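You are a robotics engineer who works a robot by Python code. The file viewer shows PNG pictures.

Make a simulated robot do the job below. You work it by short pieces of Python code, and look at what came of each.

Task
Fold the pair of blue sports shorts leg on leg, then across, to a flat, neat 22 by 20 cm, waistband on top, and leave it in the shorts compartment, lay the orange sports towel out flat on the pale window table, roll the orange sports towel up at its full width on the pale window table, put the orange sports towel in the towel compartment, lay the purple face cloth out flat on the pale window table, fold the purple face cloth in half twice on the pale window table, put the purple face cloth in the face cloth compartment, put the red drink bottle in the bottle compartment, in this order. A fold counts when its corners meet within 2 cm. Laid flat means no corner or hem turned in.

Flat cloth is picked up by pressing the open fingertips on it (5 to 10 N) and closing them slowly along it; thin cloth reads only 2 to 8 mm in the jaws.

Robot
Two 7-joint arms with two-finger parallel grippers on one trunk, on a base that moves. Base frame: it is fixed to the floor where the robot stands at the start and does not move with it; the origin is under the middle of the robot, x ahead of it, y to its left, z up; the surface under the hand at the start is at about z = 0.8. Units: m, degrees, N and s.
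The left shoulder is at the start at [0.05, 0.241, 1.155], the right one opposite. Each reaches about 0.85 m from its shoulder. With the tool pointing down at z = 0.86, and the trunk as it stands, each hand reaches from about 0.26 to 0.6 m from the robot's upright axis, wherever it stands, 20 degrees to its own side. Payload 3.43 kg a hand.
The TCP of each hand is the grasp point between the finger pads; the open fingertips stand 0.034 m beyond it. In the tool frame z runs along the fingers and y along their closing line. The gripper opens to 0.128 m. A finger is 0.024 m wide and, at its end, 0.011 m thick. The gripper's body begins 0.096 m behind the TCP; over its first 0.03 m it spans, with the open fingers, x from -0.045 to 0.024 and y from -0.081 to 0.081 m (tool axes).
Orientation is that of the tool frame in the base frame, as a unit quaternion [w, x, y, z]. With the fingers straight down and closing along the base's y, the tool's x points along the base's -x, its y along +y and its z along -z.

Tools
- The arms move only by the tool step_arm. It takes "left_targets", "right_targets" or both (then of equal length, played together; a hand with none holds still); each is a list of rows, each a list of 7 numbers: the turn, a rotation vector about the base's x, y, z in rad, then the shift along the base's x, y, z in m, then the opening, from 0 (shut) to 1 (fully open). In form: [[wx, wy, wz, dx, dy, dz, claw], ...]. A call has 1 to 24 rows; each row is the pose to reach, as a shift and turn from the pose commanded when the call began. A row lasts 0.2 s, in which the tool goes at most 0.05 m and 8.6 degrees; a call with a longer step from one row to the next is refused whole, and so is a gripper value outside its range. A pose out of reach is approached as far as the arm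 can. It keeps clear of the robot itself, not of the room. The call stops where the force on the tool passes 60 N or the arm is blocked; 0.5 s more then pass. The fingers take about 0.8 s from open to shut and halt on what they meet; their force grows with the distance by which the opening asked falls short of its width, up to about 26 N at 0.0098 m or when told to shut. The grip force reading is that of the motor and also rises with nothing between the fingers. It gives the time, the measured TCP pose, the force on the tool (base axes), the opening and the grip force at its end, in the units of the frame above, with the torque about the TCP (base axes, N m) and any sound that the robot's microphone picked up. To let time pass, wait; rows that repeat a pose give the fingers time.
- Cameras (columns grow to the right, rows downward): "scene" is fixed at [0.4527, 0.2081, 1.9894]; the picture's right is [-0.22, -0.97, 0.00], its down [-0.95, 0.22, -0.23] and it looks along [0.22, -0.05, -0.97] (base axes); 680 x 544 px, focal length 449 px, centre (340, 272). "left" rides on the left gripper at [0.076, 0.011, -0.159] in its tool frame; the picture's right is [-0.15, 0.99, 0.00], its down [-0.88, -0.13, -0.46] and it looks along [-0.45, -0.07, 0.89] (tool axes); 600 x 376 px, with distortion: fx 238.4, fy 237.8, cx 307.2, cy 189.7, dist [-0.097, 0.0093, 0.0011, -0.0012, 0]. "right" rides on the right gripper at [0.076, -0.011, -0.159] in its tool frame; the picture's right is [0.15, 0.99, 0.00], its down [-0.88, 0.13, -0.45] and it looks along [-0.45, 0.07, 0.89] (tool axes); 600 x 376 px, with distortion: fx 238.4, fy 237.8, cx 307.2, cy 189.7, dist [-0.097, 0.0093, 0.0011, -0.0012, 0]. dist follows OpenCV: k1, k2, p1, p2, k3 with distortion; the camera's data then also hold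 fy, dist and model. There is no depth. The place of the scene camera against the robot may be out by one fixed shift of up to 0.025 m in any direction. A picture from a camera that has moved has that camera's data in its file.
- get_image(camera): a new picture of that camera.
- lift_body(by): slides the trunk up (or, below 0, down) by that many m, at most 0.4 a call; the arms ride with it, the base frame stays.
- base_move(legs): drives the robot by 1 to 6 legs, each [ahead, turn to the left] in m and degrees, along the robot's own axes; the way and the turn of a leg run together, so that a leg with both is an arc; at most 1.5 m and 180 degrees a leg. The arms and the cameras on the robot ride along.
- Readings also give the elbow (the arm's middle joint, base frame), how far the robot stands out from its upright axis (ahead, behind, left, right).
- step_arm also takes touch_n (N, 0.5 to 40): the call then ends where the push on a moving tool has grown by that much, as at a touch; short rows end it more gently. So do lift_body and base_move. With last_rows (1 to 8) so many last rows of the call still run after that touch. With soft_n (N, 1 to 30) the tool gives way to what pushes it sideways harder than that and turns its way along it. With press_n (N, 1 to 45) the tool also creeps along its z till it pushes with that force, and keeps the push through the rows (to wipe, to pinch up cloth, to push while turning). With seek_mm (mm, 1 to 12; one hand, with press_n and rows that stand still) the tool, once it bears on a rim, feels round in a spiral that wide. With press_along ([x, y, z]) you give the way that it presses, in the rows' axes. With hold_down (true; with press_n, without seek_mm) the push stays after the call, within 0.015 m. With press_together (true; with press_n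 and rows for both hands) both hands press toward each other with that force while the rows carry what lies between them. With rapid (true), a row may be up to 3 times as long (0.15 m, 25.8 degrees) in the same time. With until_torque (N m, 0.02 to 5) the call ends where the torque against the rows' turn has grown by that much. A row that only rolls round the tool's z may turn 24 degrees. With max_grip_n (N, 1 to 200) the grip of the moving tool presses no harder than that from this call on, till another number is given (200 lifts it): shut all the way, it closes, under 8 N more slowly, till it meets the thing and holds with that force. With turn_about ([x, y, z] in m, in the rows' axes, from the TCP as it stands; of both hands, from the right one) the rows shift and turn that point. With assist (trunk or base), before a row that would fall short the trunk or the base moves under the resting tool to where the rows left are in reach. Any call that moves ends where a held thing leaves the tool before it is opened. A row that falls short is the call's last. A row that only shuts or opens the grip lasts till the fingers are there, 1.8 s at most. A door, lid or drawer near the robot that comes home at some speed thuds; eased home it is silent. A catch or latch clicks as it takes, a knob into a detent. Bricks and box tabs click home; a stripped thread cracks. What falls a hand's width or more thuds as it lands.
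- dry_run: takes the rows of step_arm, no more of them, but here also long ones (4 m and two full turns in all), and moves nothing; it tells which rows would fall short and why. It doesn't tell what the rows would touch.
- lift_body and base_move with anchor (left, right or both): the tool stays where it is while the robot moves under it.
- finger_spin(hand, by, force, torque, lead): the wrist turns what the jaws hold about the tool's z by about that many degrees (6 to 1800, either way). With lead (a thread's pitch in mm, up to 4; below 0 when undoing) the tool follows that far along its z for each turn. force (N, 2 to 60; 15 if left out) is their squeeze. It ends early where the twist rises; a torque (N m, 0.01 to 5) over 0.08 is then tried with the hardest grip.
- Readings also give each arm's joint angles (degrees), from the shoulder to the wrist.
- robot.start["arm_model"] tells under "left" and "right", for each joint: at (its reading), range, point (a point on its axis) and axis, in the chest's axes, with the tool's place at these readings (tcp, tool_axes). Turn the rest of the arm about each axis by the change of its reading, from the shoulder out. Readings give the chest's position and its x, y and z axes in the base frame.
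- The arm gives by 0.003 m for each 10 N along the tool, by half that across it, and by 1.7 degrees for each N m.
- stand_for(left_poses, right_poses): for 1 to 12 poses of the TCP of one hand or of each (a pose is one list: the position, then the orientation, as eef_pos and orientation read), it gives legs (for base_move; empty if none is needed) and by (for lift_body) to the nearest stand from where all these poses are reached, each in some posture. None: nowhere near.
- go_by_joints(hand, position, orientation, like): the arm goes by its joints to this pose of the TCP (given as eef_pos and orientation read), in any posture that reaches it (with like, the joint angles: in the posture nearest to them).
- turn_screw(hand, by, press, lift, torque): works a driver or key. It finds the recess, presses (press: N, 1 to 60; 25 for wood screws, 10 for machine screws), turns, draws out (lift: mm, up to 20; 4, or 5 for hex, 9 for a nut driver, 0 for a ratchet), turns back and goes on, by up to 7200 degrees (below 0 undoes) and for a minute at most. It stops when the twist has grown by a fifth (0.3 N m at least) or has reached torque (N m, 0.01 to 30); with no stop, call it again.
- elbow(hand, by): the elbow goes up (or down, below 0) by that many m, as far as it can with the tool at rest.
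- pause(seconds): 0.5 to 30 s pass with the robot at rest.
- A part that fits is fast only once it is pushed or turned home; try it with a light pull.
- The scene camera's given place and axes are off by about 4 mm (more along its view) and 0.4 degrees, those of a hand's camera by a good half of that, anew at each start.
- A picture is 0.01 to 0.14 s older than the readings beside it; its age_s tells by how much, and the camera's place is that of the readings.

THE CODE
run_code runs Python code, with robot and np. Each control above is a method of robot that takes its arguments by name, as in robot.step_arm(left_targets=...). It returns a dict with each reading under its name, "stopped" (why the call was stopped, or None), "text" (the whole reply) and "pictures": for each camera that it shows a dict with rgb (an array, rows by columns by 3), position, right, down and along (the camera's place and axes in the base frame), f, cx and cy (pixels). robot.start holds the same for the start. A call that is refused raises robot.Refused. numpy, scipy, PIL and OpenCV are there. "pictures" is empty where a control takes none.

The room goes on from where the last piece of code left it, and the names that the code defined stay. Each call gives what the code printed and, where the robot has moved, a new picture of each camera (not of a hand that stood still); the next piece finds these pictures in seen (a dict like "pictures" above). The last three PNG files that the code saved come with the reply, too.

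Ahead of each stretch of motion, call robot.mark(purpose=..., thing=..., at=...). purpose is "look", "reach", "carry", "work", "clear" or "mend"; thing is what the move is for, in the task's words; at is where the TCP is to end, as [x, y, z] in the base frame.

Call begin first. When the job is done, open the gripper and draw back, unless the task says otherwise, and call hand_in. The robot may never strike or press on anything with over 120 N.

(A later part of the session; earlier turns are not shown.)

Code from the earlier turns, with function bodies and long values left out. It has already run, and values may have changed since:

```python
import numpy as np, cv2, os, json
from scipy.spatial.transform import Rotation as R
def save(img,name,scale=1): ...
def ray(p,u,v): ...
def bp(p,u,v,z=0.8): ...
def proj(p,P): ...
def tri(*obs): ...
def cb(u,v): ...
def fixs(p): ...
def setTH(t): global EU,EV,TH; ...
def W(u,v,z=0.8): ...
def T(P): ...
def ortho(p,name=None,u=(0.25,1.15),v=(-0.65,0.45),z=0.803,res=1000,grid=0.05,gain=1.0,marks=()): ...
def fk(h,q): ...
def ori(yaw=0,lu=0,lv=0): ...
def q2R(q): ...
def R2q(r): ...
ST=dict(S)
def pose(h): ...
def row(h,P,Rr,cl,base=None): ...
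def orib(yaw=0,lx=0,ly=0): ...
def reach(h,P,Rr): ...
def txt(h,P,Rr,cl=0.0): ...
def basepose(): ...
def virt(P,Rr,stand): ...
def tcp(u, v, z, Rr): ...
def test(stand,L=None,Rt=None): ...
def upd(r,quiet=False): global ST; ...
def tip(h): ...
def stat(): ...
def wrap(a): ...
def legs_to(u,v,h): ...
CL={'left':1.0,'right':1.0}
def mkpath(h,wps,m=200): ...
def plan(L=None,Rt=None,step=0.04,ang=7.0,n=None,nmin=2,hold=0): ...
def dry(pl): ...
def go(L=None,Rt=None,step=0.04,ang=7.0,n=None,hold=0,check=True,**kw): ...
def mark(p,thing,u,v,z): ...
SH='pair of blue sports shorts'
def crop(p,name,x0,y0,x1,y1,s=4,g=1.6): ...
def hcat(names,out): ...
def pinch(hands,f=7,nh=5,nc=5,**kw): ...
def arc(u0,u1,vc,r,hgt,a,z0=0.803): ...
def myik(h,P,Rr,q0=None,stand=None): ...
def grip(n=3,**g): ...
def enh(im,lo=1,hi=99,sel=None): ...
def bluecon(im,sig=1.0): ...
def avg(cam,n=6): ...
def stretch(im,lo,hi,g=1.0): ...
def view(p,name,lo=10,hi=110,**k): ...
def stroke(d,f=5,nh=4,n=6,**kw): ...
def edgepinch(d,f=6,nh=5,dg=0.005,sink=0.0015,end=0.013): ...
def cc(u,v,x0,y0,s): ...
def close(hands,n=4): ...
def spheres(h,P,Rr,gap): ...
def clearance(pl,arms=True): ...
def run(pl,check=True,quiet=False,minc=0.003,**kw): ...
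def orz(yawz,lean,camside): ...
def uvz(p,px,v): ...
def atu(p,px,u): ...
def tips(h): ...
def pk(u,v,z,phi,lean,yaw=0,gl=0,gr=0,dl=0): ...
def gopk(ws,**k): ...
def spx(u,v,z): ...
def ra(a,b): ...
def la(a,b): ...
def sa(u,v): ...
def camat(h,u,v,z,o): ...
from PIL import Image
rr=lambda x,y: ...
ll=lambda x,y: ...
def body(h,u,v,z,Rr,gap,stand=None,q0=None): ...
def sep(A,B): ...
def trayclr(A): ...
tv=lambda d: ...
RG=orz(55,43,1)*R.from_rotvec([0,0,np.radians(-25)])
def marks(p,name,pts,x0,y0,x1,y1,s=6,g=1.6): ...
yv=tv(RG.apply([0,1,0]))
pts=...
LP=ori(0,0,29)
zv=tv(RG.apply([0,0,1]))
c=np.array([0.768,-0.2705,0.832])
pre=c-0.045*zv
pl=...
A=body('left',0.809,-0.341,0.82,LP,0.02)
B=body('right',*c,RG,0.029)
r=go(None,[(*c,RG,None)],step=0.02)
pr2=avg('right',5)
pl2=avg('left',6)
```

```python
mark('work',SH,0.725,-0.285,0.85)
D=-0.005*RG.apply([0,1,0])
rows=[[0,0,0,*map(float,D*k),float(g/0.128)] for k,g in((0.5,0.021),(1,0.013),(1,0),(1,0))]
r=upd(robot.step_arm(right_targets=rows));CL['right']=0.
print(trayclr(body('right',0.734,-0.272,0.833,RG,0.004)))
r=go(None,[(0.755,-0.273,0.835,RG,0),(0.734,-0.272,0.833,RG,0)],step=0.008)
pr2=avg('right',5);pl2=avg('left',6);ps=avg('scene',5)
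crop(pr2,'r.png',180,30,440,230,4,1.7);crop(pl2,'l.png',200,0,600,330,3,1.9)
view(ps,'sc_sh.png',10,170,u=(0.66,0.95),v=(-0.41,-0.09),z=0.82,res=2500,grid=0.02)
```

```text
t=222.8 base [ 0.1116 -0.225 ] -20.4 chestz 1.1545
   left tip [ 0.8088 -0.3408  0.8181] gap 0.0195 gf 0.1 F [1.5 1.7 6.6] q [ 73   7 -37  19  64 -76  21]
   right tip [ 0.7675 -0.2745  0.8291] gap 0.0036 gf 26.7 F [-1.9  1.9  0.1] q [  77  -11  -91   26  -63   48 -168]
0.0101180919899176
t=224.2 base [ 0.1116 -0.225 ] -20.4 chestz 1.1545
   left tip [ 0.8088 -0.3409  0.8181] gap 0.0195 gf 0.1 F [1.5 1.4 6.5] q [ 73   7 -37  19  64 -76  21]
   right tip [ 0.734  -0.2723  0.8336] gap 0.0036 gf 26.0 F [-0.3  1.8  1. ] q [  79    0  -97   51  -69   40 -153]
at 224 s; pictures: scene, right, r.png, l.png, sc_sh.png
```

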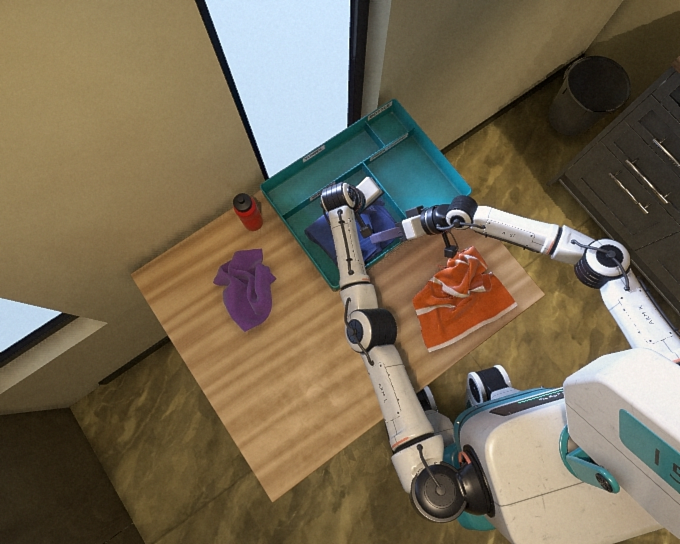

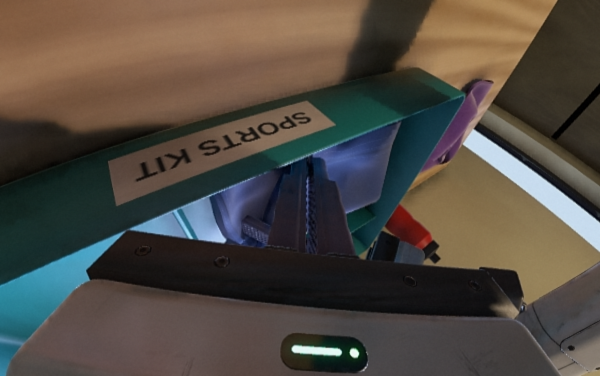

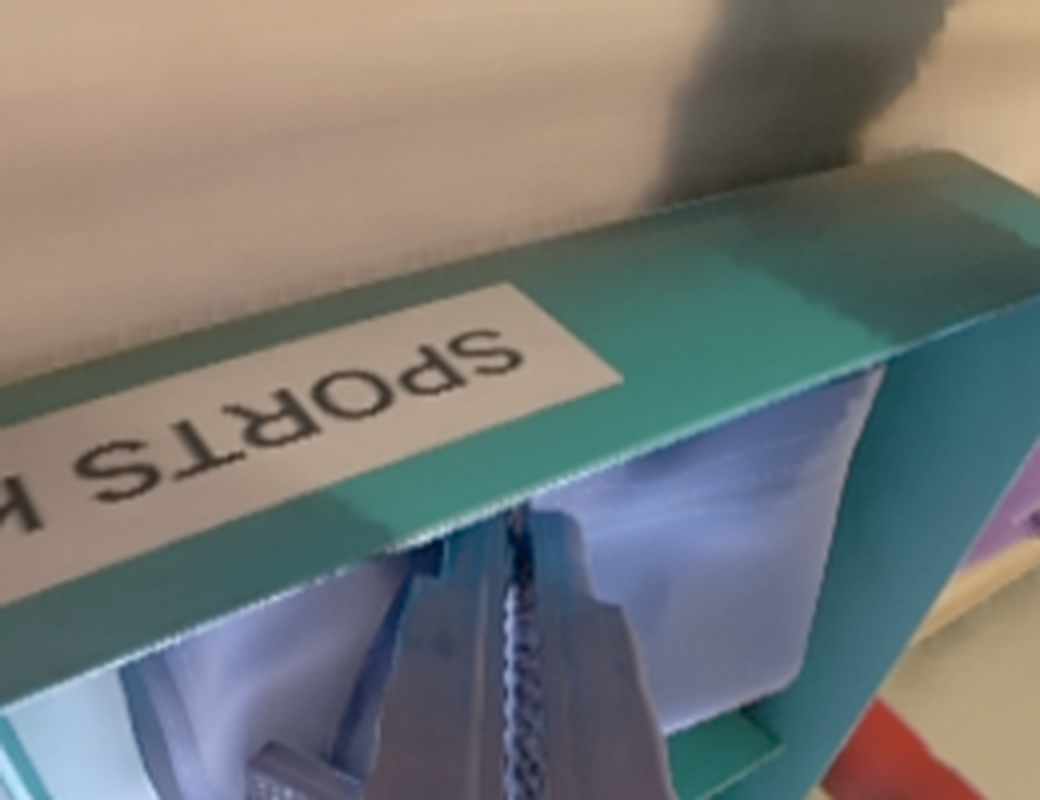

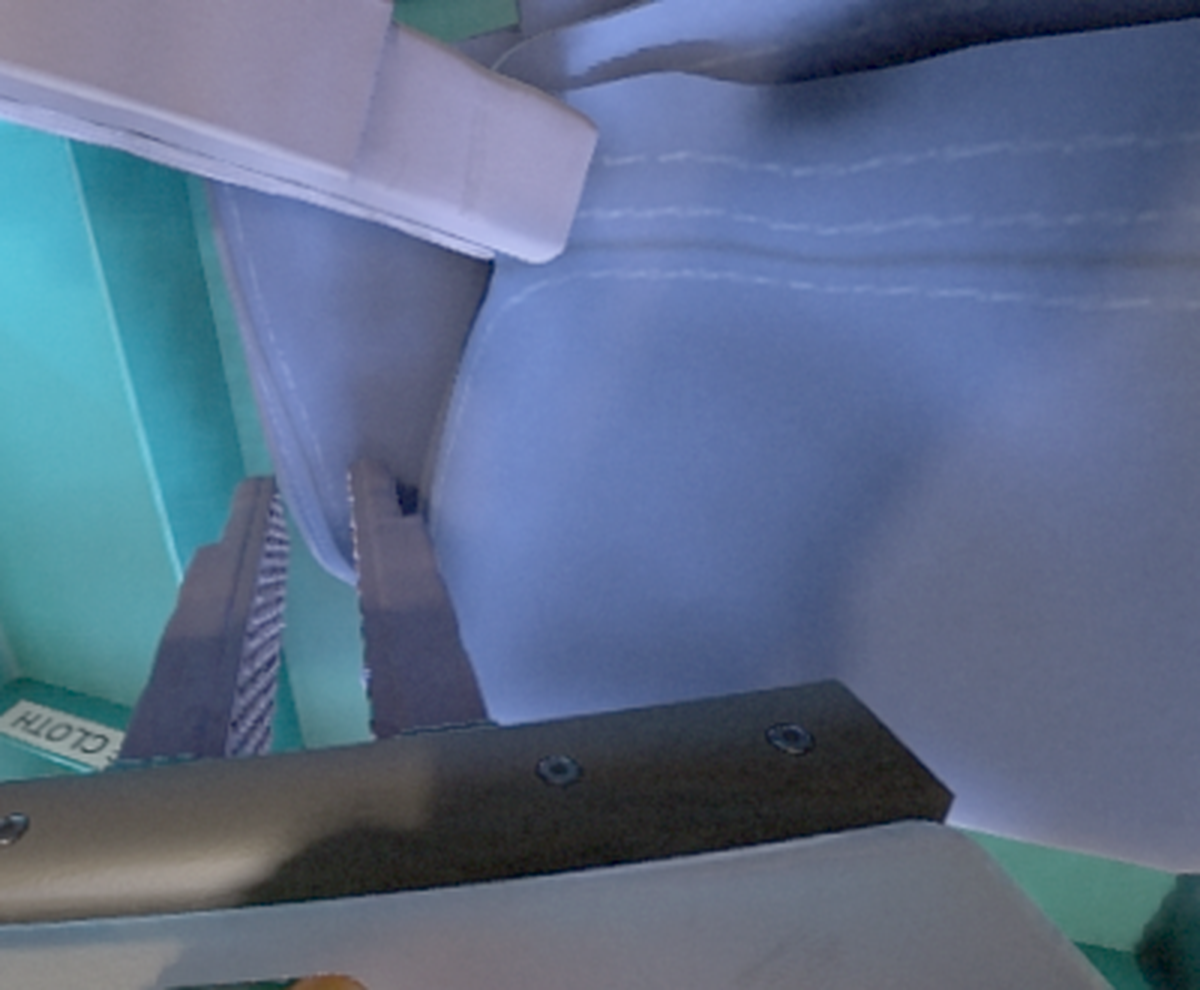

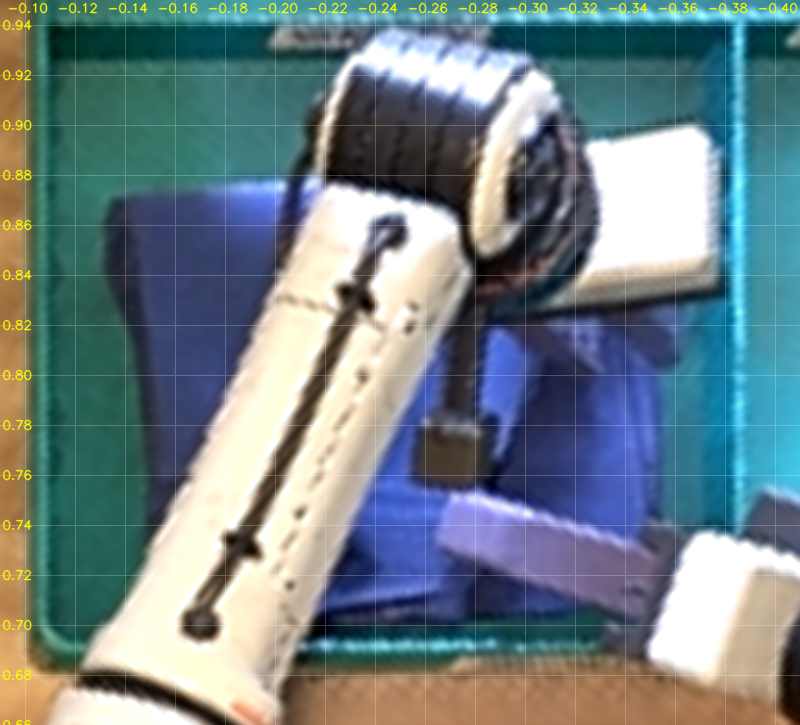

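```python
mark('clear',SH,0.70,-0.34,0.92)
for q,g in(((0.732,-0.276,0.827),0.004),((0.732,-0.273,0.83),0.018),((0.73,-0.305,0.845),0.018)):
    print(trayclr(body('right',*q,RG,g)))
r=go(None,[(0.732,-0.276,0.827,RG,0)],n=2)
D=0.004*RG.apply([0,1,0])
r=upd(robot.step_arm(right_targets=[[0,0,0,*map(float,D),0.018/0.128]]*2),quiet=True);CL['right']=0.018/0.128
r=go(None,[(0.731,-0.295,0.838,RG,None),(0.727,-0.315,0.862,RG,None)],step=0.015)
r=go([(0.809,-0.336,0.86,LP,None),(0.78,-0.28,0.915,ori(-15,-5,25),None),(0.70,-0.2,0.93,ori(-40,-10,15),0.035)],
     [(0.715,-0.335,0.89,RG,None),(0.68,-0.37,0.92,ori(-15,-20,-28),None),(0.60,-0.41,0.93,ori(-35,-10,-15),0.035)])
ps=avg('scene',6)
view(ps,'sc_sh.png',10,170,u=(0.66,0.95),v=(-0.41,-0.09),z=0.82,res=3000,grid=0.02)
```

```text
0.007400434522988898
0.007162462886454847
0.009447833778963825
t=225.0 base [ 0.1116 -0.225 ] -20.4 chestz 1.1546
   left tip [ 0.8088 -0.341   0.8181] gap 0.0195 gf 0.0 F [1.6 1.3 6.3] q [ 73   7 -37  19  64 -76  21]
   right tip [ 0.7324 -0.2753  0.8269] gap 0.0036 gf 25.6 F [-0.5  2.5  2. ] q [  78    1  -97   51  -69   40 -153]
t=227.2 base [ 0.1116 -0.225 ] -20.4 chestz 1.1545
   left tip [ 0.8089 -0.3411  0.8181] gap 0.0195 gf 0.0 F [1.8 1.5 6.5] q [ 73   7 -37  19  64 -76  21]
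   right tip [ 0.7266 -0.3149  0.862 ] gap 0.0186 gf 0.1 F [-1.7  1.3  0.8] q [  82    8  -95   58  -68   43 -153]
t=229.3 base [ 0.1116 -0.225 ] -20.4 chestz 1.1548
   left tip [ 0.6998 -0.1993  0.9272] gap 0.0348 gf 0.1 F [ 2.5  0.2 -0.6] q [  58   41  -39   99   66 -102   21]
   right tip [ 0.6003 -0.4101  0.9301] gap 0.0351 gf 0.1 F [-0.6  3.2  0.6] q [ 106   21 -108   84  -67   63 -108]
at 229 s; pictures: scene, right, left, sc_sh.png
```

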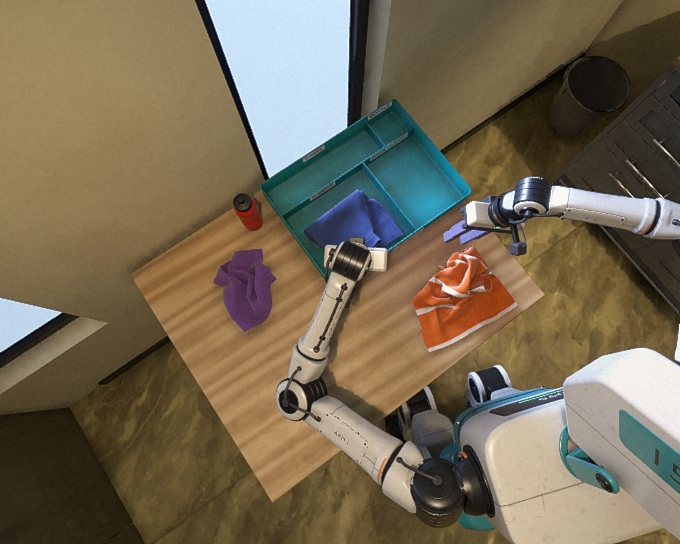

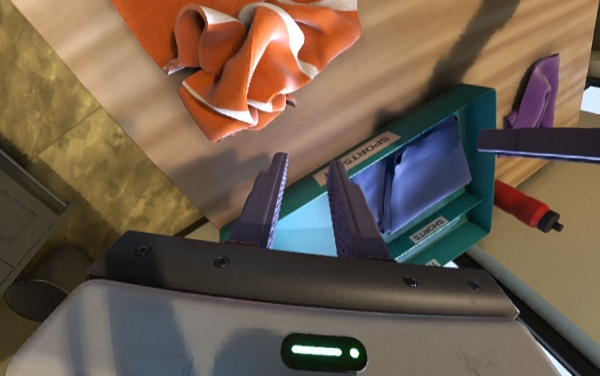

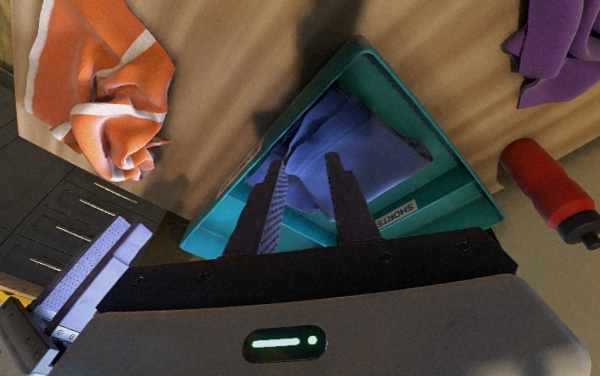

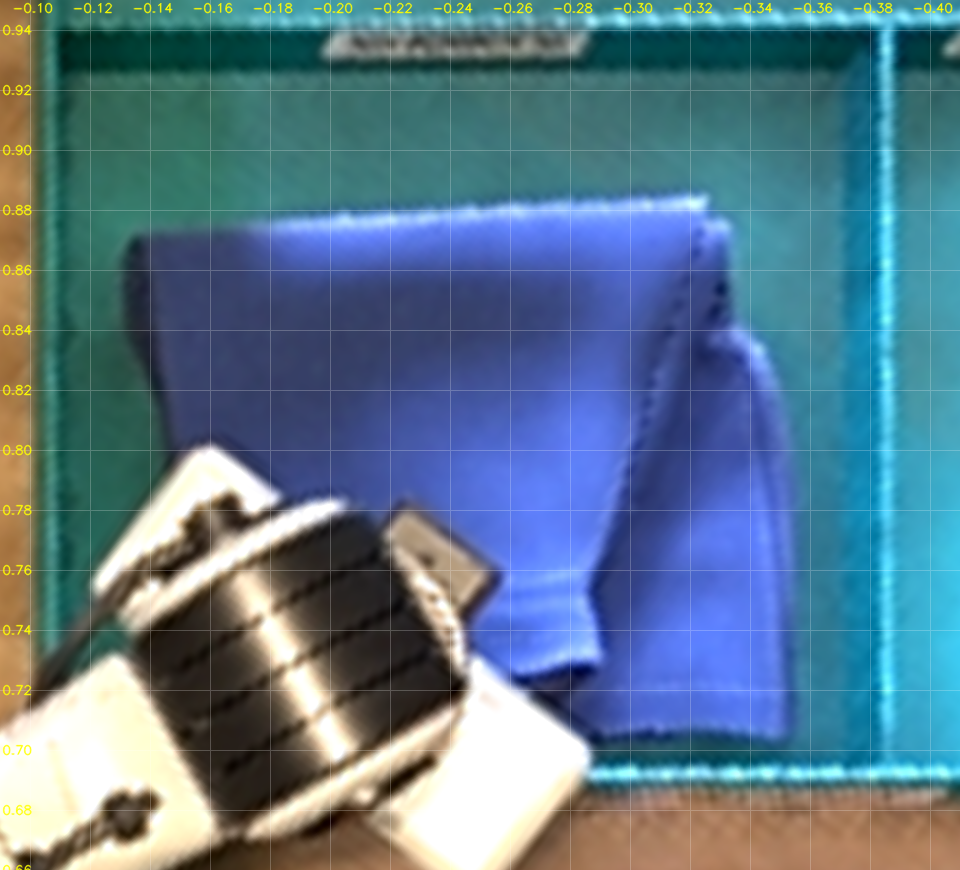

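```python
pr2=avg('right',6);pl2=avg('left',12)
crop(pl2,'l.png',245,70,445,230,5,2.0)
view(ps,'sc_t.png',0,255,u=(0.33,0.63),v=(-0.54,-0.17),z=0.805,res=3000,grid=0.02)
a=ortho(pr2,None,u=(0.33,0.63),v=(-0.54,-0.17),z=0.82,res=2000);b=ortho(pl2,None,u=(0.33,0.63),v=(-0.54,-0.17),z=0.82,res=2000)
Image.fromarray(np.hstack([a,b])).save('h.png')
```

```text
at 229 s; pictures: l.png, sc_t.png, h.png
```

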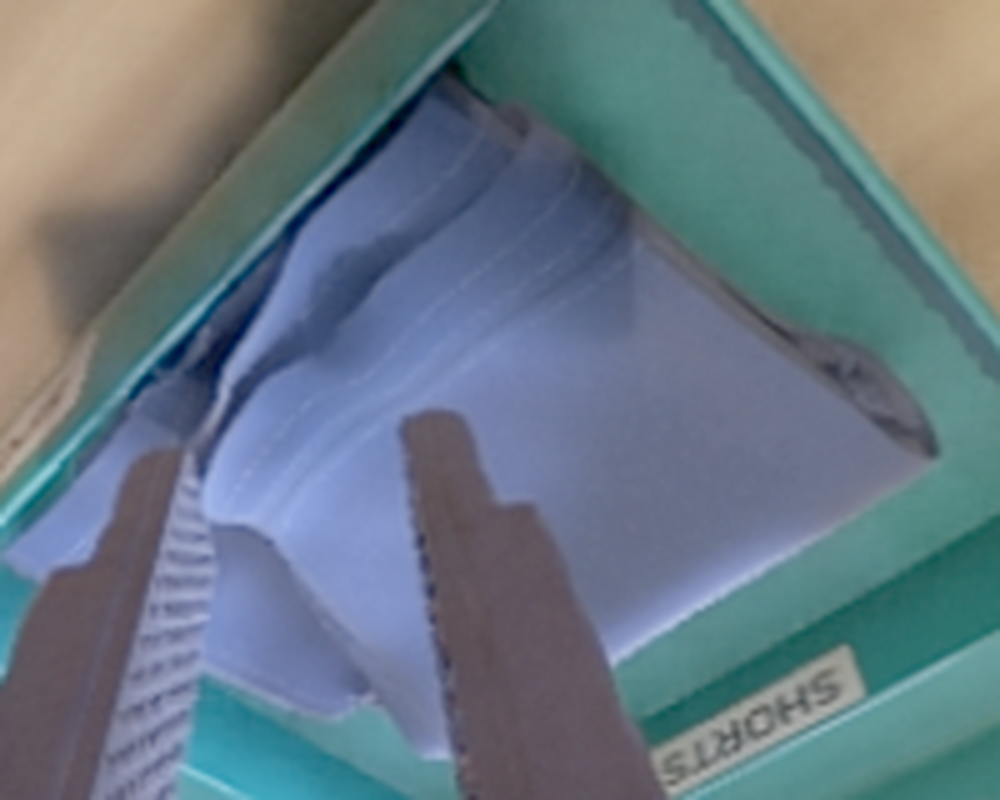

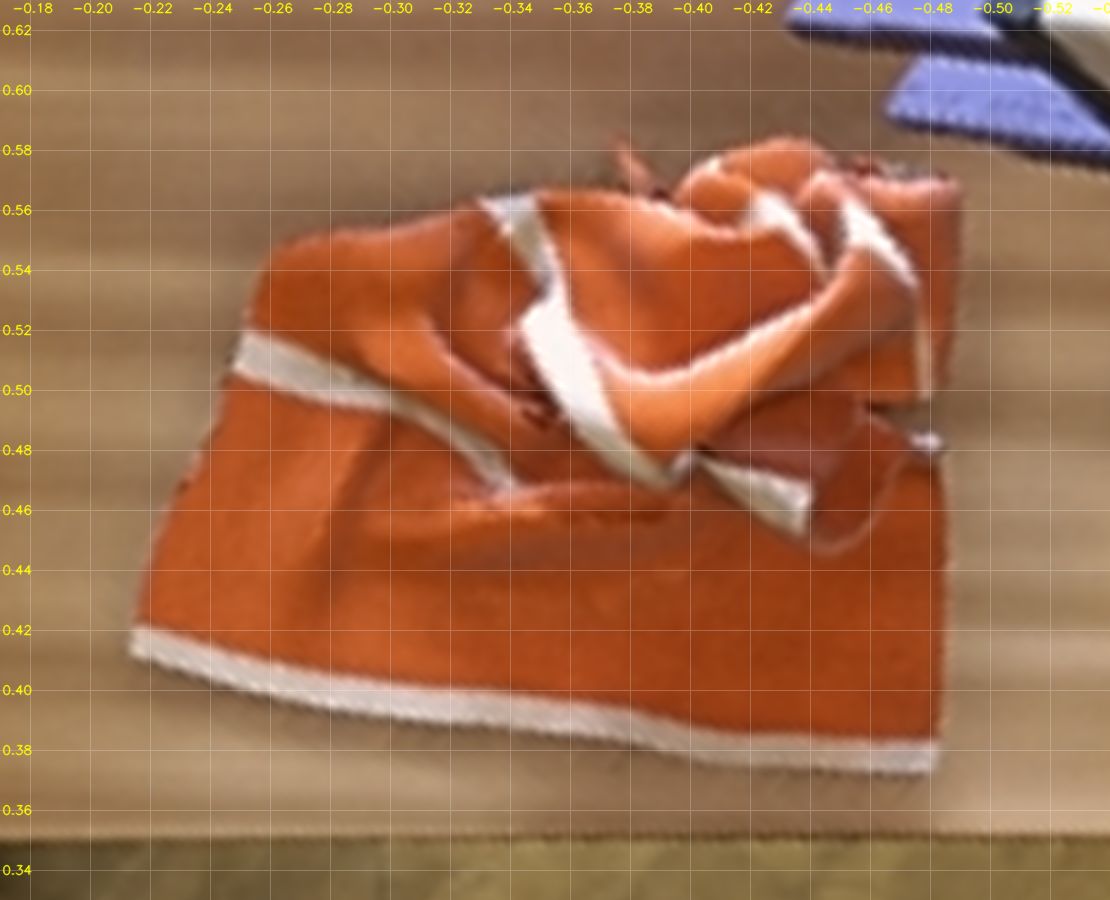

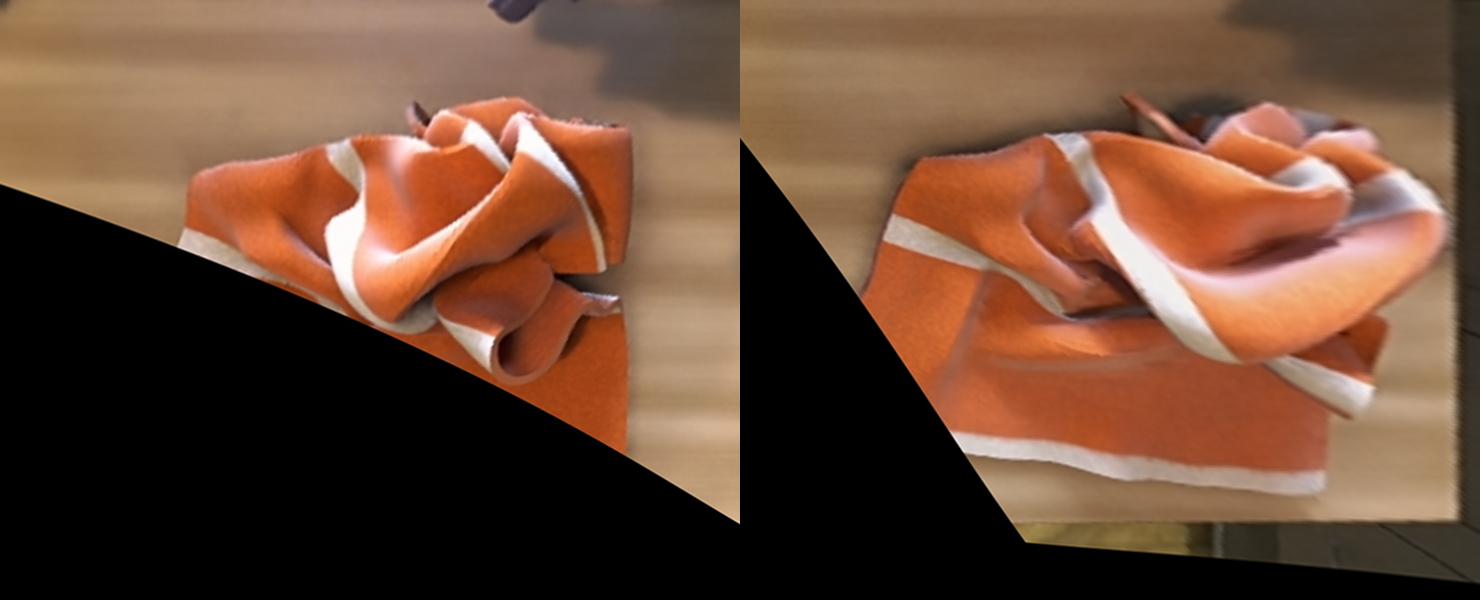

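```python
TW='the orange sports towel'
def ez(az): return np.array([np.cos(np.radians(az)),np.sin(np.radians(az))])
gL=np.array([0.405,-0.233])+0.017*ez(-12);gR=np.array([0.373,-0.462])+0.017*ez(-4)
RL=orz(-12,3,1);RR=orz(-4,3,1)
print(gL,gR,np.linalg.norm(gL-gR))
pl=plan([(0.58,-0.2,0.92,ori(-70,-6,6),0.046),(*(gL+[0.02,0.003]),0.87,RL,0.046),(*gL,0.835,RL,0.046)],[(0.50,-0.44,0.925,ori(-65,-6,-6),0.046),(*(gR+[0.015,0]),0.875,RR,0.046),(*gR,0.835,RR,0.046)])
print(clearance(pl),dry(pl))
b0=(0.1116,-0.225,-20.4)
for z,lean,u in((1.0,25,0.5),(1.2,45,0.54),(1.35,55,0.57),(1.45,65,0.6)):
    print(z,test(b0,[(u+0.01,-0.24,z,orz(-10,lean,1))],[(u-0.03,-0.47,z,orz(-10,lean,1))]))
st=(0.515,-0.79,90)
for v,z,lean in((0.0,1.35,70),(0.04,1.35,75),(0.08,1.35,85),(-0.2,1.0,55),(-0.4,0.85,40),(-0.45,0.82,20),(-0.5,0.82,10)):
    print(v,z,lean,test(st,[(0.40,v,z,orz(90,lean,1))],[(0.63,v,z,orz(90,lean,1))]))
```

```text
[ 0.4216 -0.2365] [ 0.39   -0.4632] 0.22885327928401583
(0.07, 10, (25, 28)) every row is in reach
1.0 every row is in reach
1.2 every row is in reach
1.35 every row is in reach
1.45 every row is in reach
0.0 1.35 70 every row is in reach
0.04 1.35 75 every row is in reach
0.08 1.35 85 every row is in reach
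-0.2 1.0 55 every row is in reach
-0.4 0.85 40 every row is in reach
-0.45 0.82 20 every row is in reach
-0.5 0.82 10 every row is in reach
at 229 s; pictures: scene
```

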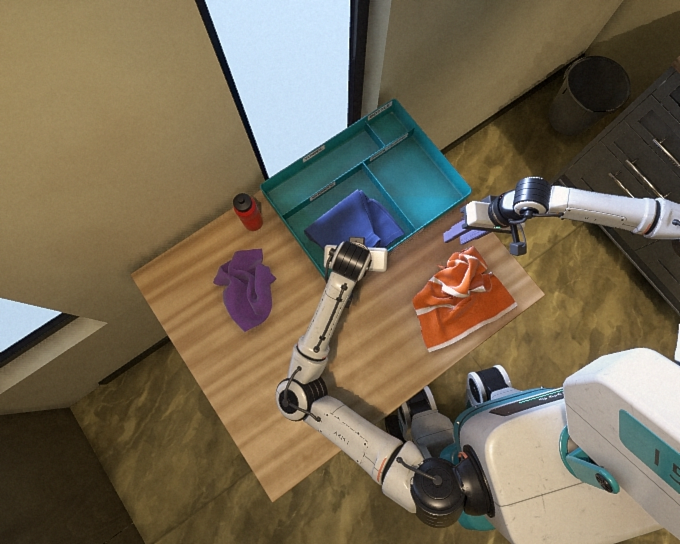

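```python
mark('reach',TW,*gL,0.835)
r=run(pl)
pr2=avg('right',4);pl2=avg('left',6);ps=avg('scene',5)
k=dict(u=(0.33,0.50),v=(-0.52,-0.18),z=0.803,res=3000,grid=0.02)
mk=[tuple(gL+s*0.023*ez(-12)) for s in(1,-1)]+[tuple(gR+s*0.023*ez(-4)) for s in(1,-1)]
ortho(pl2,'l.png',marks=mk,gain=1.3,**k);ortho(pr2,'r.png',marks=mk,gain=1.3,**k)
view(ps,'sc_sh.png',10,170,u=(0.66,0.95),v=(-0.41,-0.09),z=0.82,res=2500,grid=0.02)
```

```text
t=231.9 base [ 0.1116 -0.225 ] -20.4 chestz 1.1551
   left tip [ 0.4217 -0.2363  0.8347] gap 0.0459 gf 0.1 F [0.1 0.4 1.2] q [ 71  32 -84 133  72 -99  17]
   right tip [ 0.3902 -0.4629  0.8346] gap 0.0459 gf 0.1 F [-0.2  1.3  1.7] q [ 116   31 -129  128  -90   56  -16]
at 232 s; pictures: scene, right, left, l.png, r.png, sc_sh.png
```

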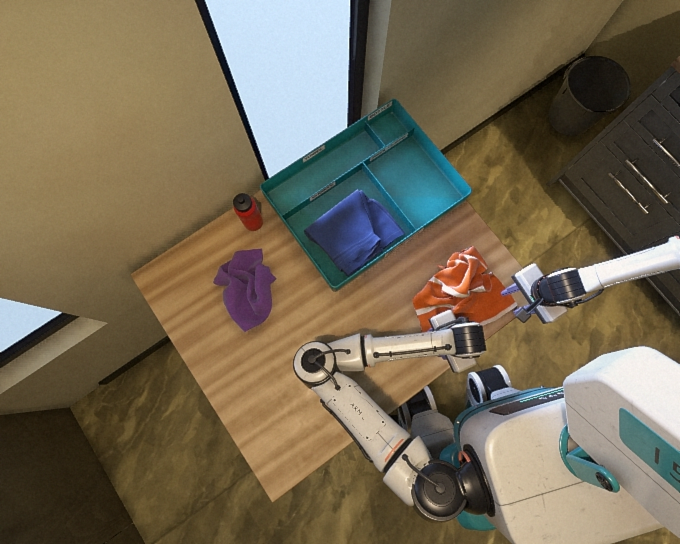

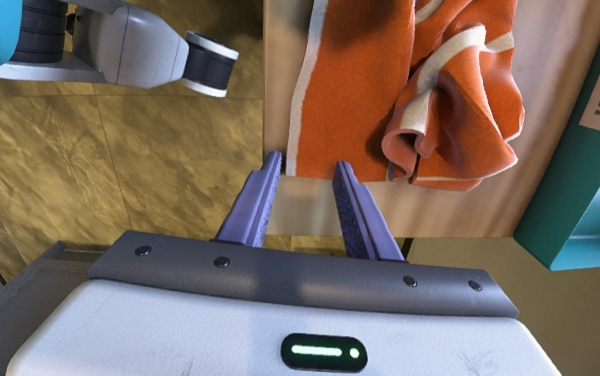

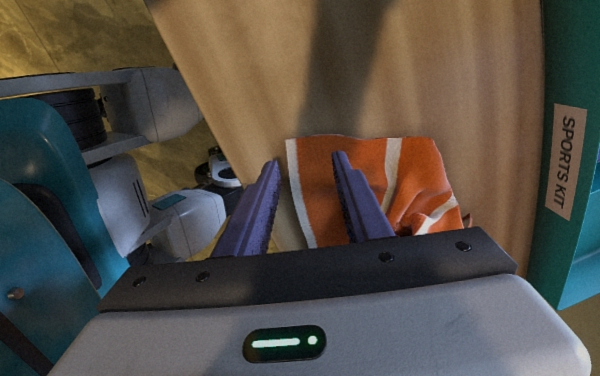

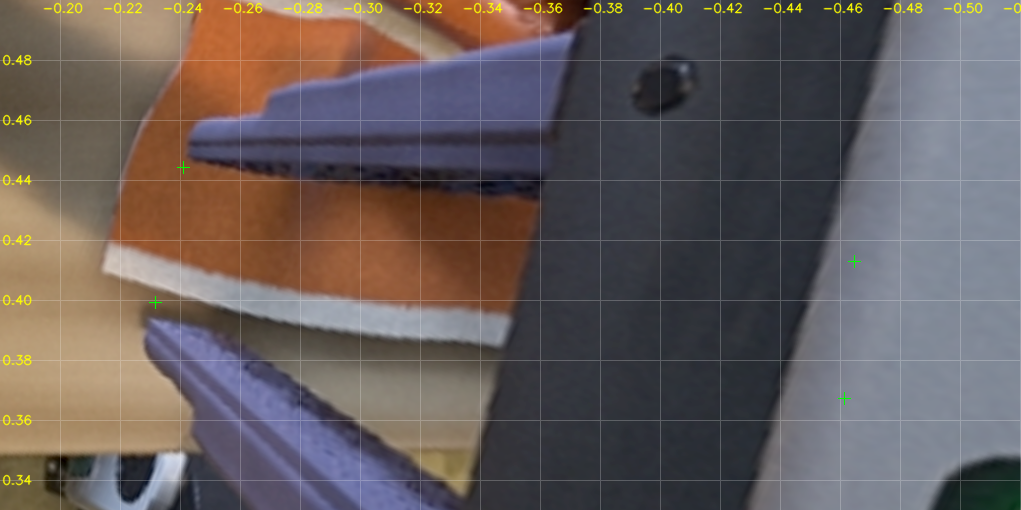

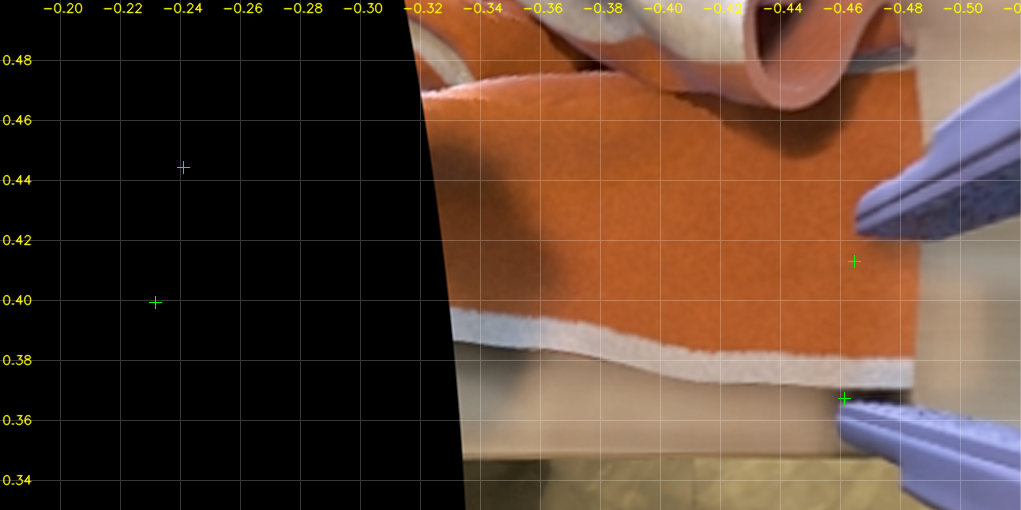

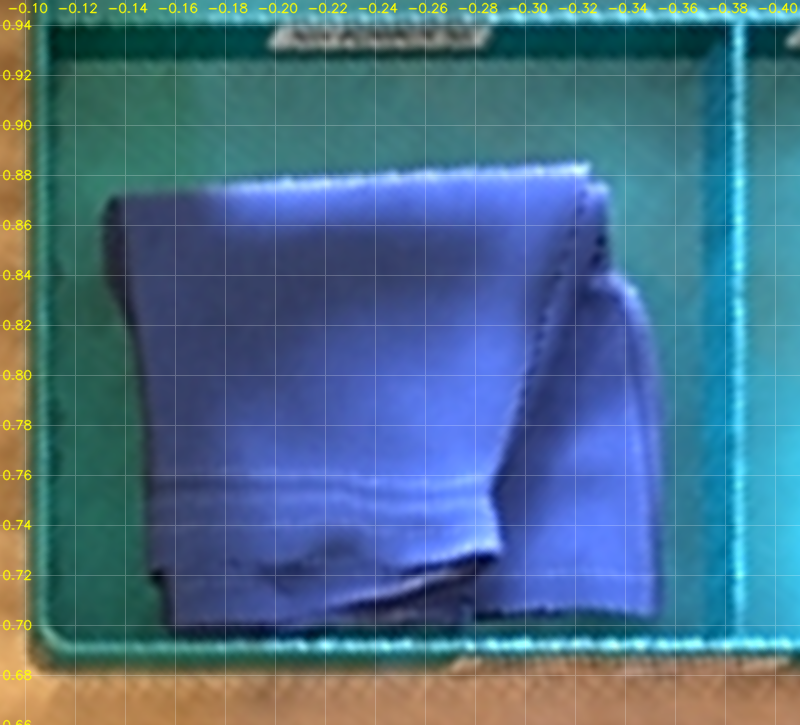

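```python
gL2=gL-0.001*ez(-12);gR2=gR+[-0.002,-0.002]
r=go([(*gL2,0.8075,RL,None)],[(*gR2,0.8075,RR,None)],step=0.015)
r=edgepinch({'left':tuple(ez(-12)),'right':tuple(ez(-4))},f=7,nh=4)
pr2=avg('right',3);pl2=avg('left',4)
a=crop(pl2,None,220,100,400,260,3,1.3) if False else None
crop(pl2,'l.png',200,90,420,260,4,1.4);crop(pr2,'r.png',200,90,420,260,4,1.2)
```

```text
t=232.7 base [ 0.1116 -0.225 ] -20.4 chestz 1.1537
   left tip [ 0.4209 -0.237   0.8076] gap 0.0459 gf 0.0 F [0.5 0.3 1.1] q [ 68  33 -86 132  68 -96  16]
   right tip [ 0.3883 -0.465   0.8072] gap 0.0459 gf 0.1 F [-0.2  1.1  1.7] q [ 110   31 -128  127  -96   58  -14]
t=235.8 base [ 0.1116 -0.225 ] -20.4 chestz 1.1537
   left tip [ 0.4372 -0.2411  0.8024] gap 0.0063 gf 10.1 F [-2.7  1.8  7.3] q [ 68  33 -86 129  68 -95  12]
   right tip [ 0.406 -0.466  0.803] gap 0.0069 gf 8.7 F [-3.8  1.1  5.6] q [ 108   30 -127  122  -94   58  -18]
at 236 s; pictures: scene, right, left, l.png, r.png
```

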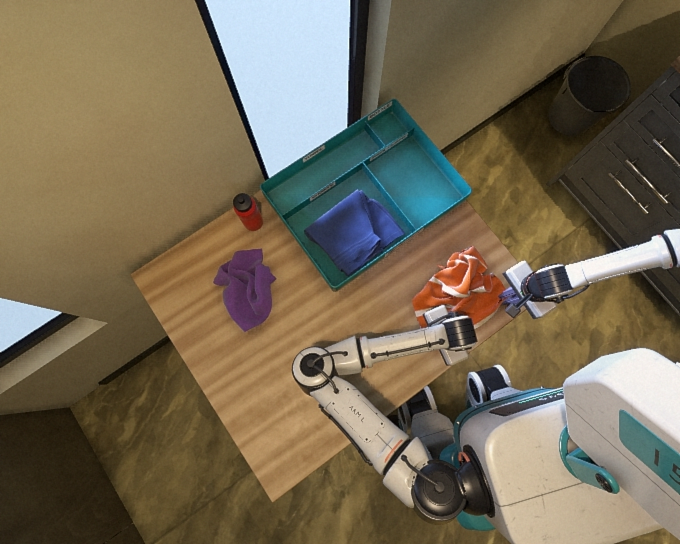

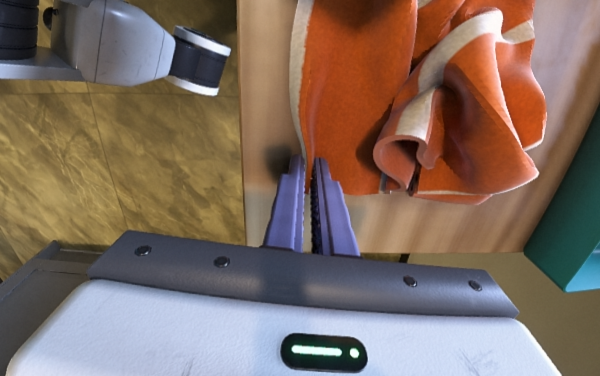

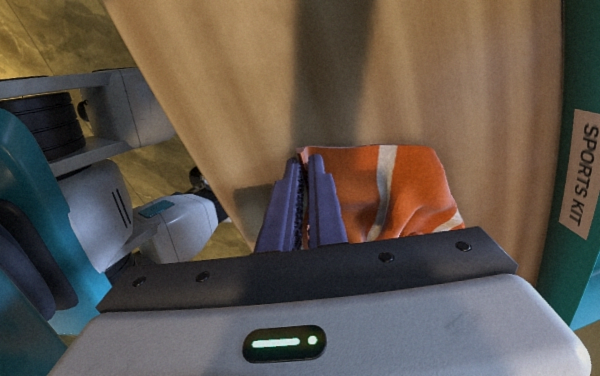

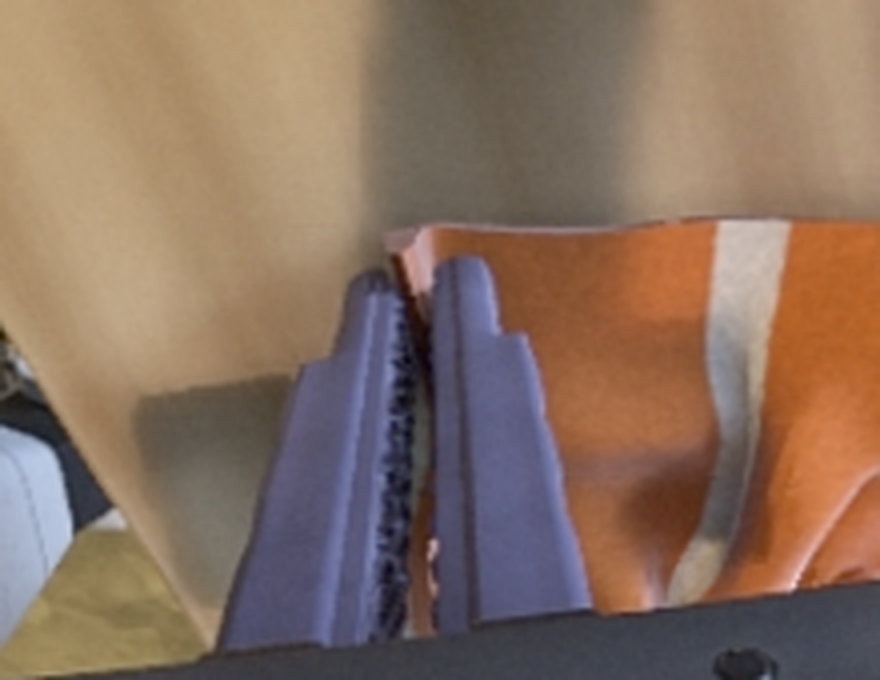

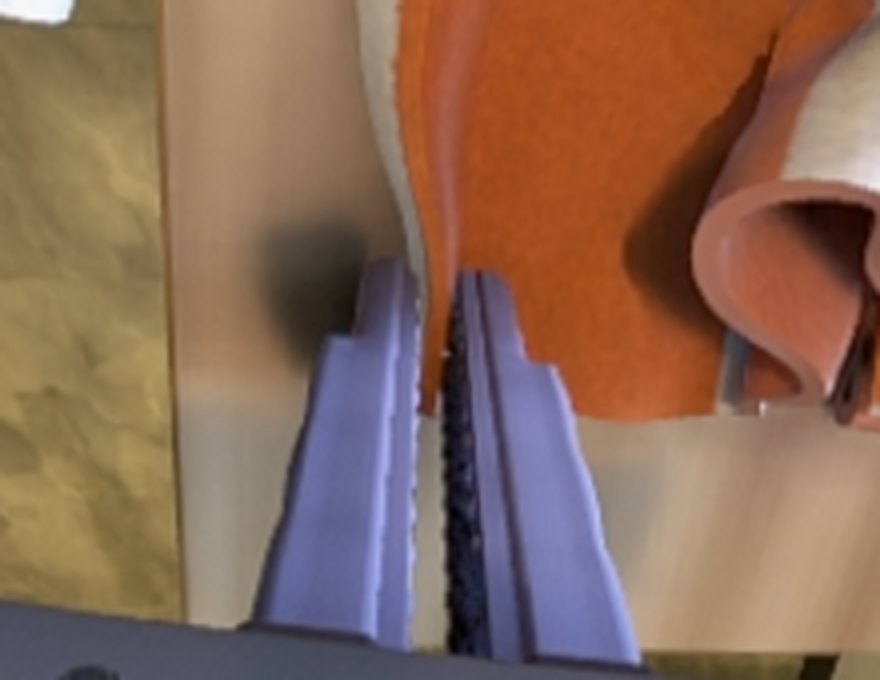

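```python
def two(cu,cv,z,az,lean,w,gap=None):
    l=ez(az+90)*w/2;Rr=orz(az,lean,1)
    return (cu+l[0],cv+l[1],z,Rr,gap),(cu-l[0],cv-l[1],z,Rr,gap)
def go2(wps,**kw):
    L,Rt=zip(*[two(*w) for w in wps]);return go(list(L),list(Rt),**kw)
mark('carry',TW,0.56,-0.39,1.40)
r=go2([(0.425,-0.354,0.85,-9,6,0.228),(0.47,-0.365,0.98,-13,20,0.229),(0.53,-0.385,1.2,-19,40,0.23),(0.56,-0.392,1.40,-20.4,55,0.23)],step=0.035)
```

```text
t=239.9 base [ 0.1116 -0.225 ] -20.4 chestz 1.1541
   left tip [ 0.6021 -0.2841  1.3973] gap 0.0045 gf 26.4 F [ 1.6 -0.  -1.6] q [ 143   26  -78   88   88 -101  -29]
   right tip [ 0.5211 -0.4999  1.3972] gap 0.0057 gf 5.5 F [ 0.4  2.1 -2.3] q [156  28 -95  88 -80  90 -30]
at 240 s; pictures: scene, right, left
```

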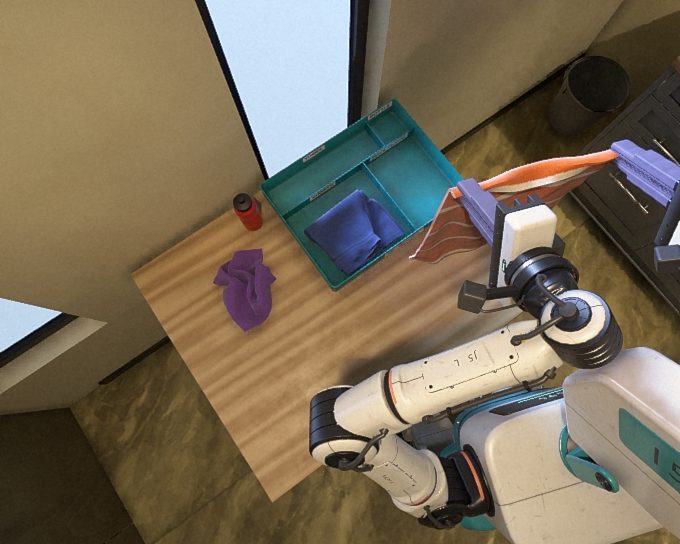

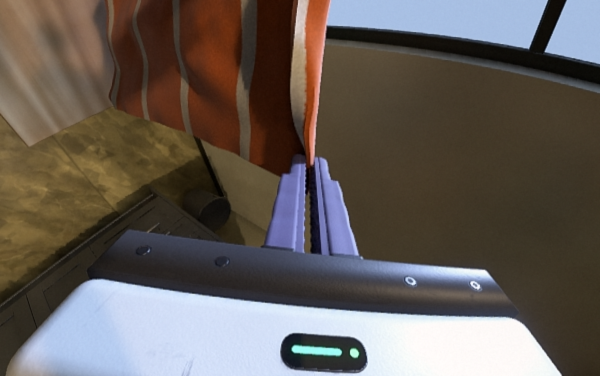

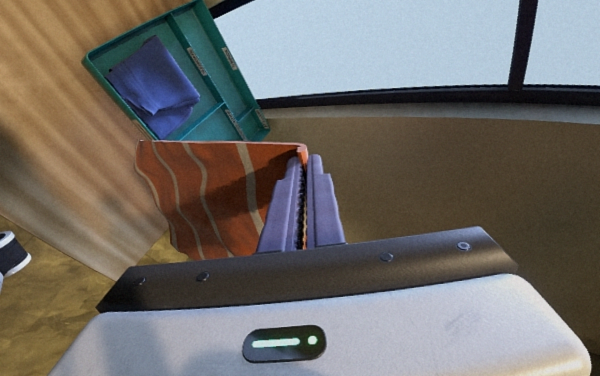

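```python
pr2=avg('right',3);pl2=avg('left',4);ps=avg('scene',4)
crop(ps,'s.png',395,130,680,290,4,1.3);crop(pl2,'l.png',110,110,350,280,4,1.5)
X,e=tri((fixs(ps),411,257),(pl2,140,141));print(T(X),e)
print(ST['text'] if 'text' in ST else ST.keys())
```

```text
[ 0.6224 -0.2866  0.9623] [0.0009629807914076686, 0.000962980791407857]
time: 239.9
left_eef_pos: [0.6372, -0.0319, 1.4167]
left_orientation: [0.322, 0.614, 0.639, 0.332]
left_force: [1.5, 0.6, -1.6]
left_moment: [0.02, -0.01, -0.18]
left_finger_gap: 0.0045
left_gripper_force: 26.4
left_joint angles: [143.3, 26.4, -77.5, 87.9, 88.1, -101.4, -28.8]
left_elbow: [0.391, 0.206, 1.386]
right_eef_pos: [0.6453, -0.2622, 1.4166]
right_orientation: [0.322, 0.616, 0.637, 0.333]
right_force: [-0.4, 2.1, -2.3]
right_moment: [-0.33, -0.35, -0.56]
right_finger_gap: 0.0057
right_gripper_force: 5.5
right_joint angles: [156.1, 27.6, -95.3, 88.3, -80.5, 90.4, -29.5]
right_elbow: [0.371, -0.524, 1.413]
left joints allow a turn about the tool's z of: [140.0, -200.0]
right joints allow a turn about the tool's z of: [200.0, -140.0]
trunk travel left (down, up): [-0.326, 0.075]
robot x, y, heading: [0.1895, -0.1648, 2.2]
stands out: [0.49, 0.28, 0.43, 0.43]
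chest position: [0.1891, -0.1638, 1.1541]
chest axes: [[0.9991, 0.0419, -0.0001], [-0.0419, 0.9991, -0.0001], [0.0001, 0.0001, 1.0]]
at 244 s; pictures: s.png, l.png
```

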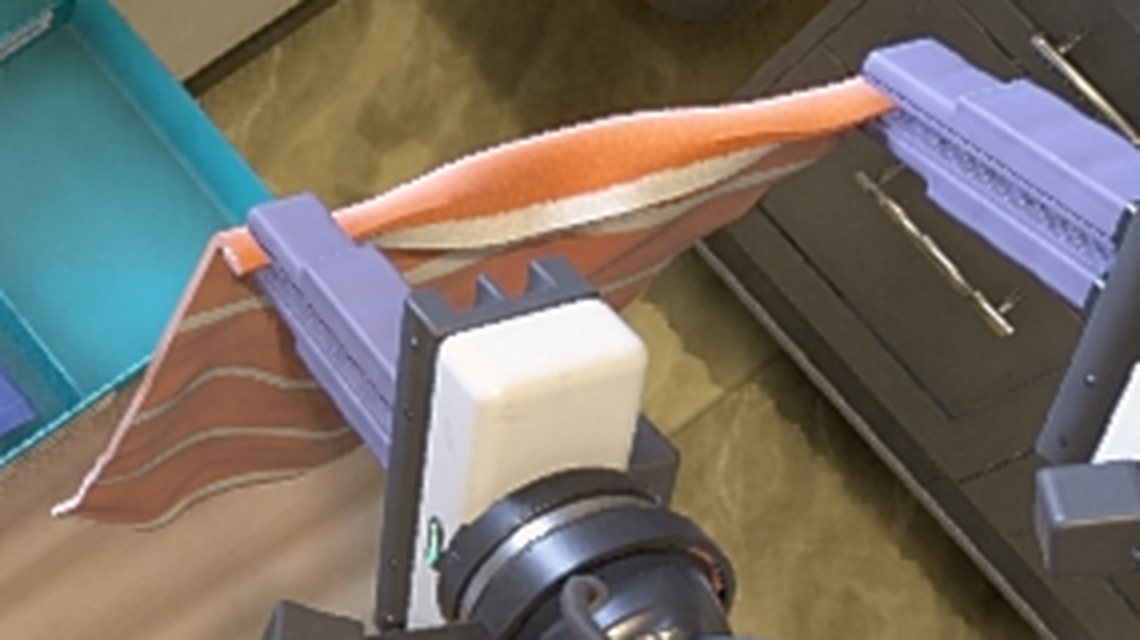

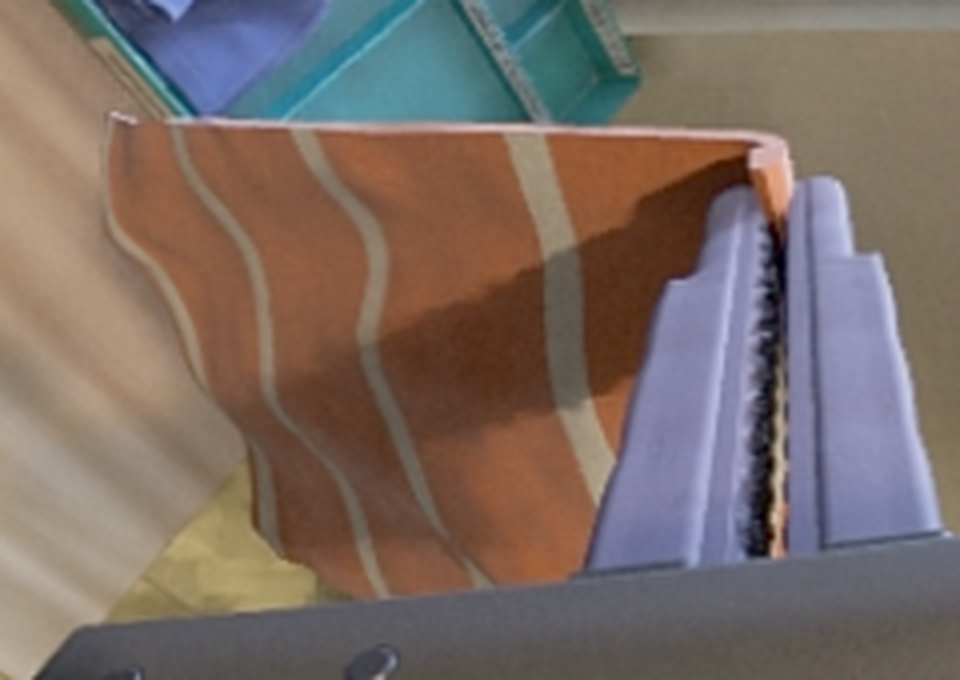

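```python
ortho(ps,'fl.png',u=(-0.5,1.3),v=(-1.7,0.1),z=0.0,res=550,grid=0.1,gain=1.5)
p0=robot.start['pictures']['scene']
ortho(p0,'fl0.png',u=(-0.5,1.3),v=(-1.7,0.1),z=0.0,res=550,grid=0.1,gain=1.5)
pq=fixs(ps)
b,hb=basepose();Rb=R.from_rotvec([0,0,hb])
for px,py in((487,372),(470,378),(503,368),(420,392),(400,405),(432,390)):
    for z in(0.15,0.3,0.5):
        X=bp(pq,px,py,z);print(px,py,z,T(X).round(3),Rb.inv().apply(X-b).round(3))
crop(pr2,'r.png',0,0,600,376,2,1.8)
```

```text
487 372 0.15 [ 0.17  -0.478  0.15 ] [ 0.143 -0.217  0.15 ]
487 372 0.3 [ 0.196 -0.438  0.3  ] [ 0.154 -0.171  0.3  ]
487 372 0.5 [ 0.231 -0.385  0.5  ] [ 0.168 -0.108  0.5  ]
470 378 0.15 [ 0.191 -0.408  0.15 ] [ 0.138 -0.144  0.15 ]
470 378 0.3 [ 0.216 -0.374  0.3  ] [ 0.15  -0.103  0.3  ]
470 378 0.5 [ 0.249 -0.328  0.5  ] [ 0.164 -0.049  0.5  ]
503 368 0.15 [ 0.145 -0.541  0.15 ] [ 0.141 -0.284  0.15 ]
503 368 0.3 [ 0.173 -0.496  0.3  ] [ 0.152 -0.232  0.3  ]
503 368 0.5 [ 0.211 -0.435  0.5  ] [ 0.166 -0.163  0.5  ]
420 392 0.15 [ 0.264 -0.213  0.15 ] [0.139 0.064 0.15 ]
420 392 0.3 [ 0.283 -0.195  0.3  ] [0.15  0.088 0.3  ]
420 392 0.5 [ 0.308 -0.17   0.5  ] [0.165 0.12  0.5  ]
400 405 0.15 [ 0.271 -0.119  0.15 ] [0.112 0.155 0.15 ]
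400 405 0.3 [ 0.289 -0.108  0.3  ] [0.125 0.171 0.3  ]
400 405 0.5 [ 0.313 -0.094  0.5  ] [0.143 0.193 0.5  ]
432 390 0.15 [ 0.243 -0.256  0.15 ] [0.134 0.016 0.15 ]
432 390 0.3 [ 0.263 -0.234  0.3  ] [0.145 0.044 0.3  ]
432 390 0.5 [ 0.29  -0.205  0.5  ] [0.161 0.081 0.5  ]
at 244 s; pictures: fl.png, fl0.png, r.png
```

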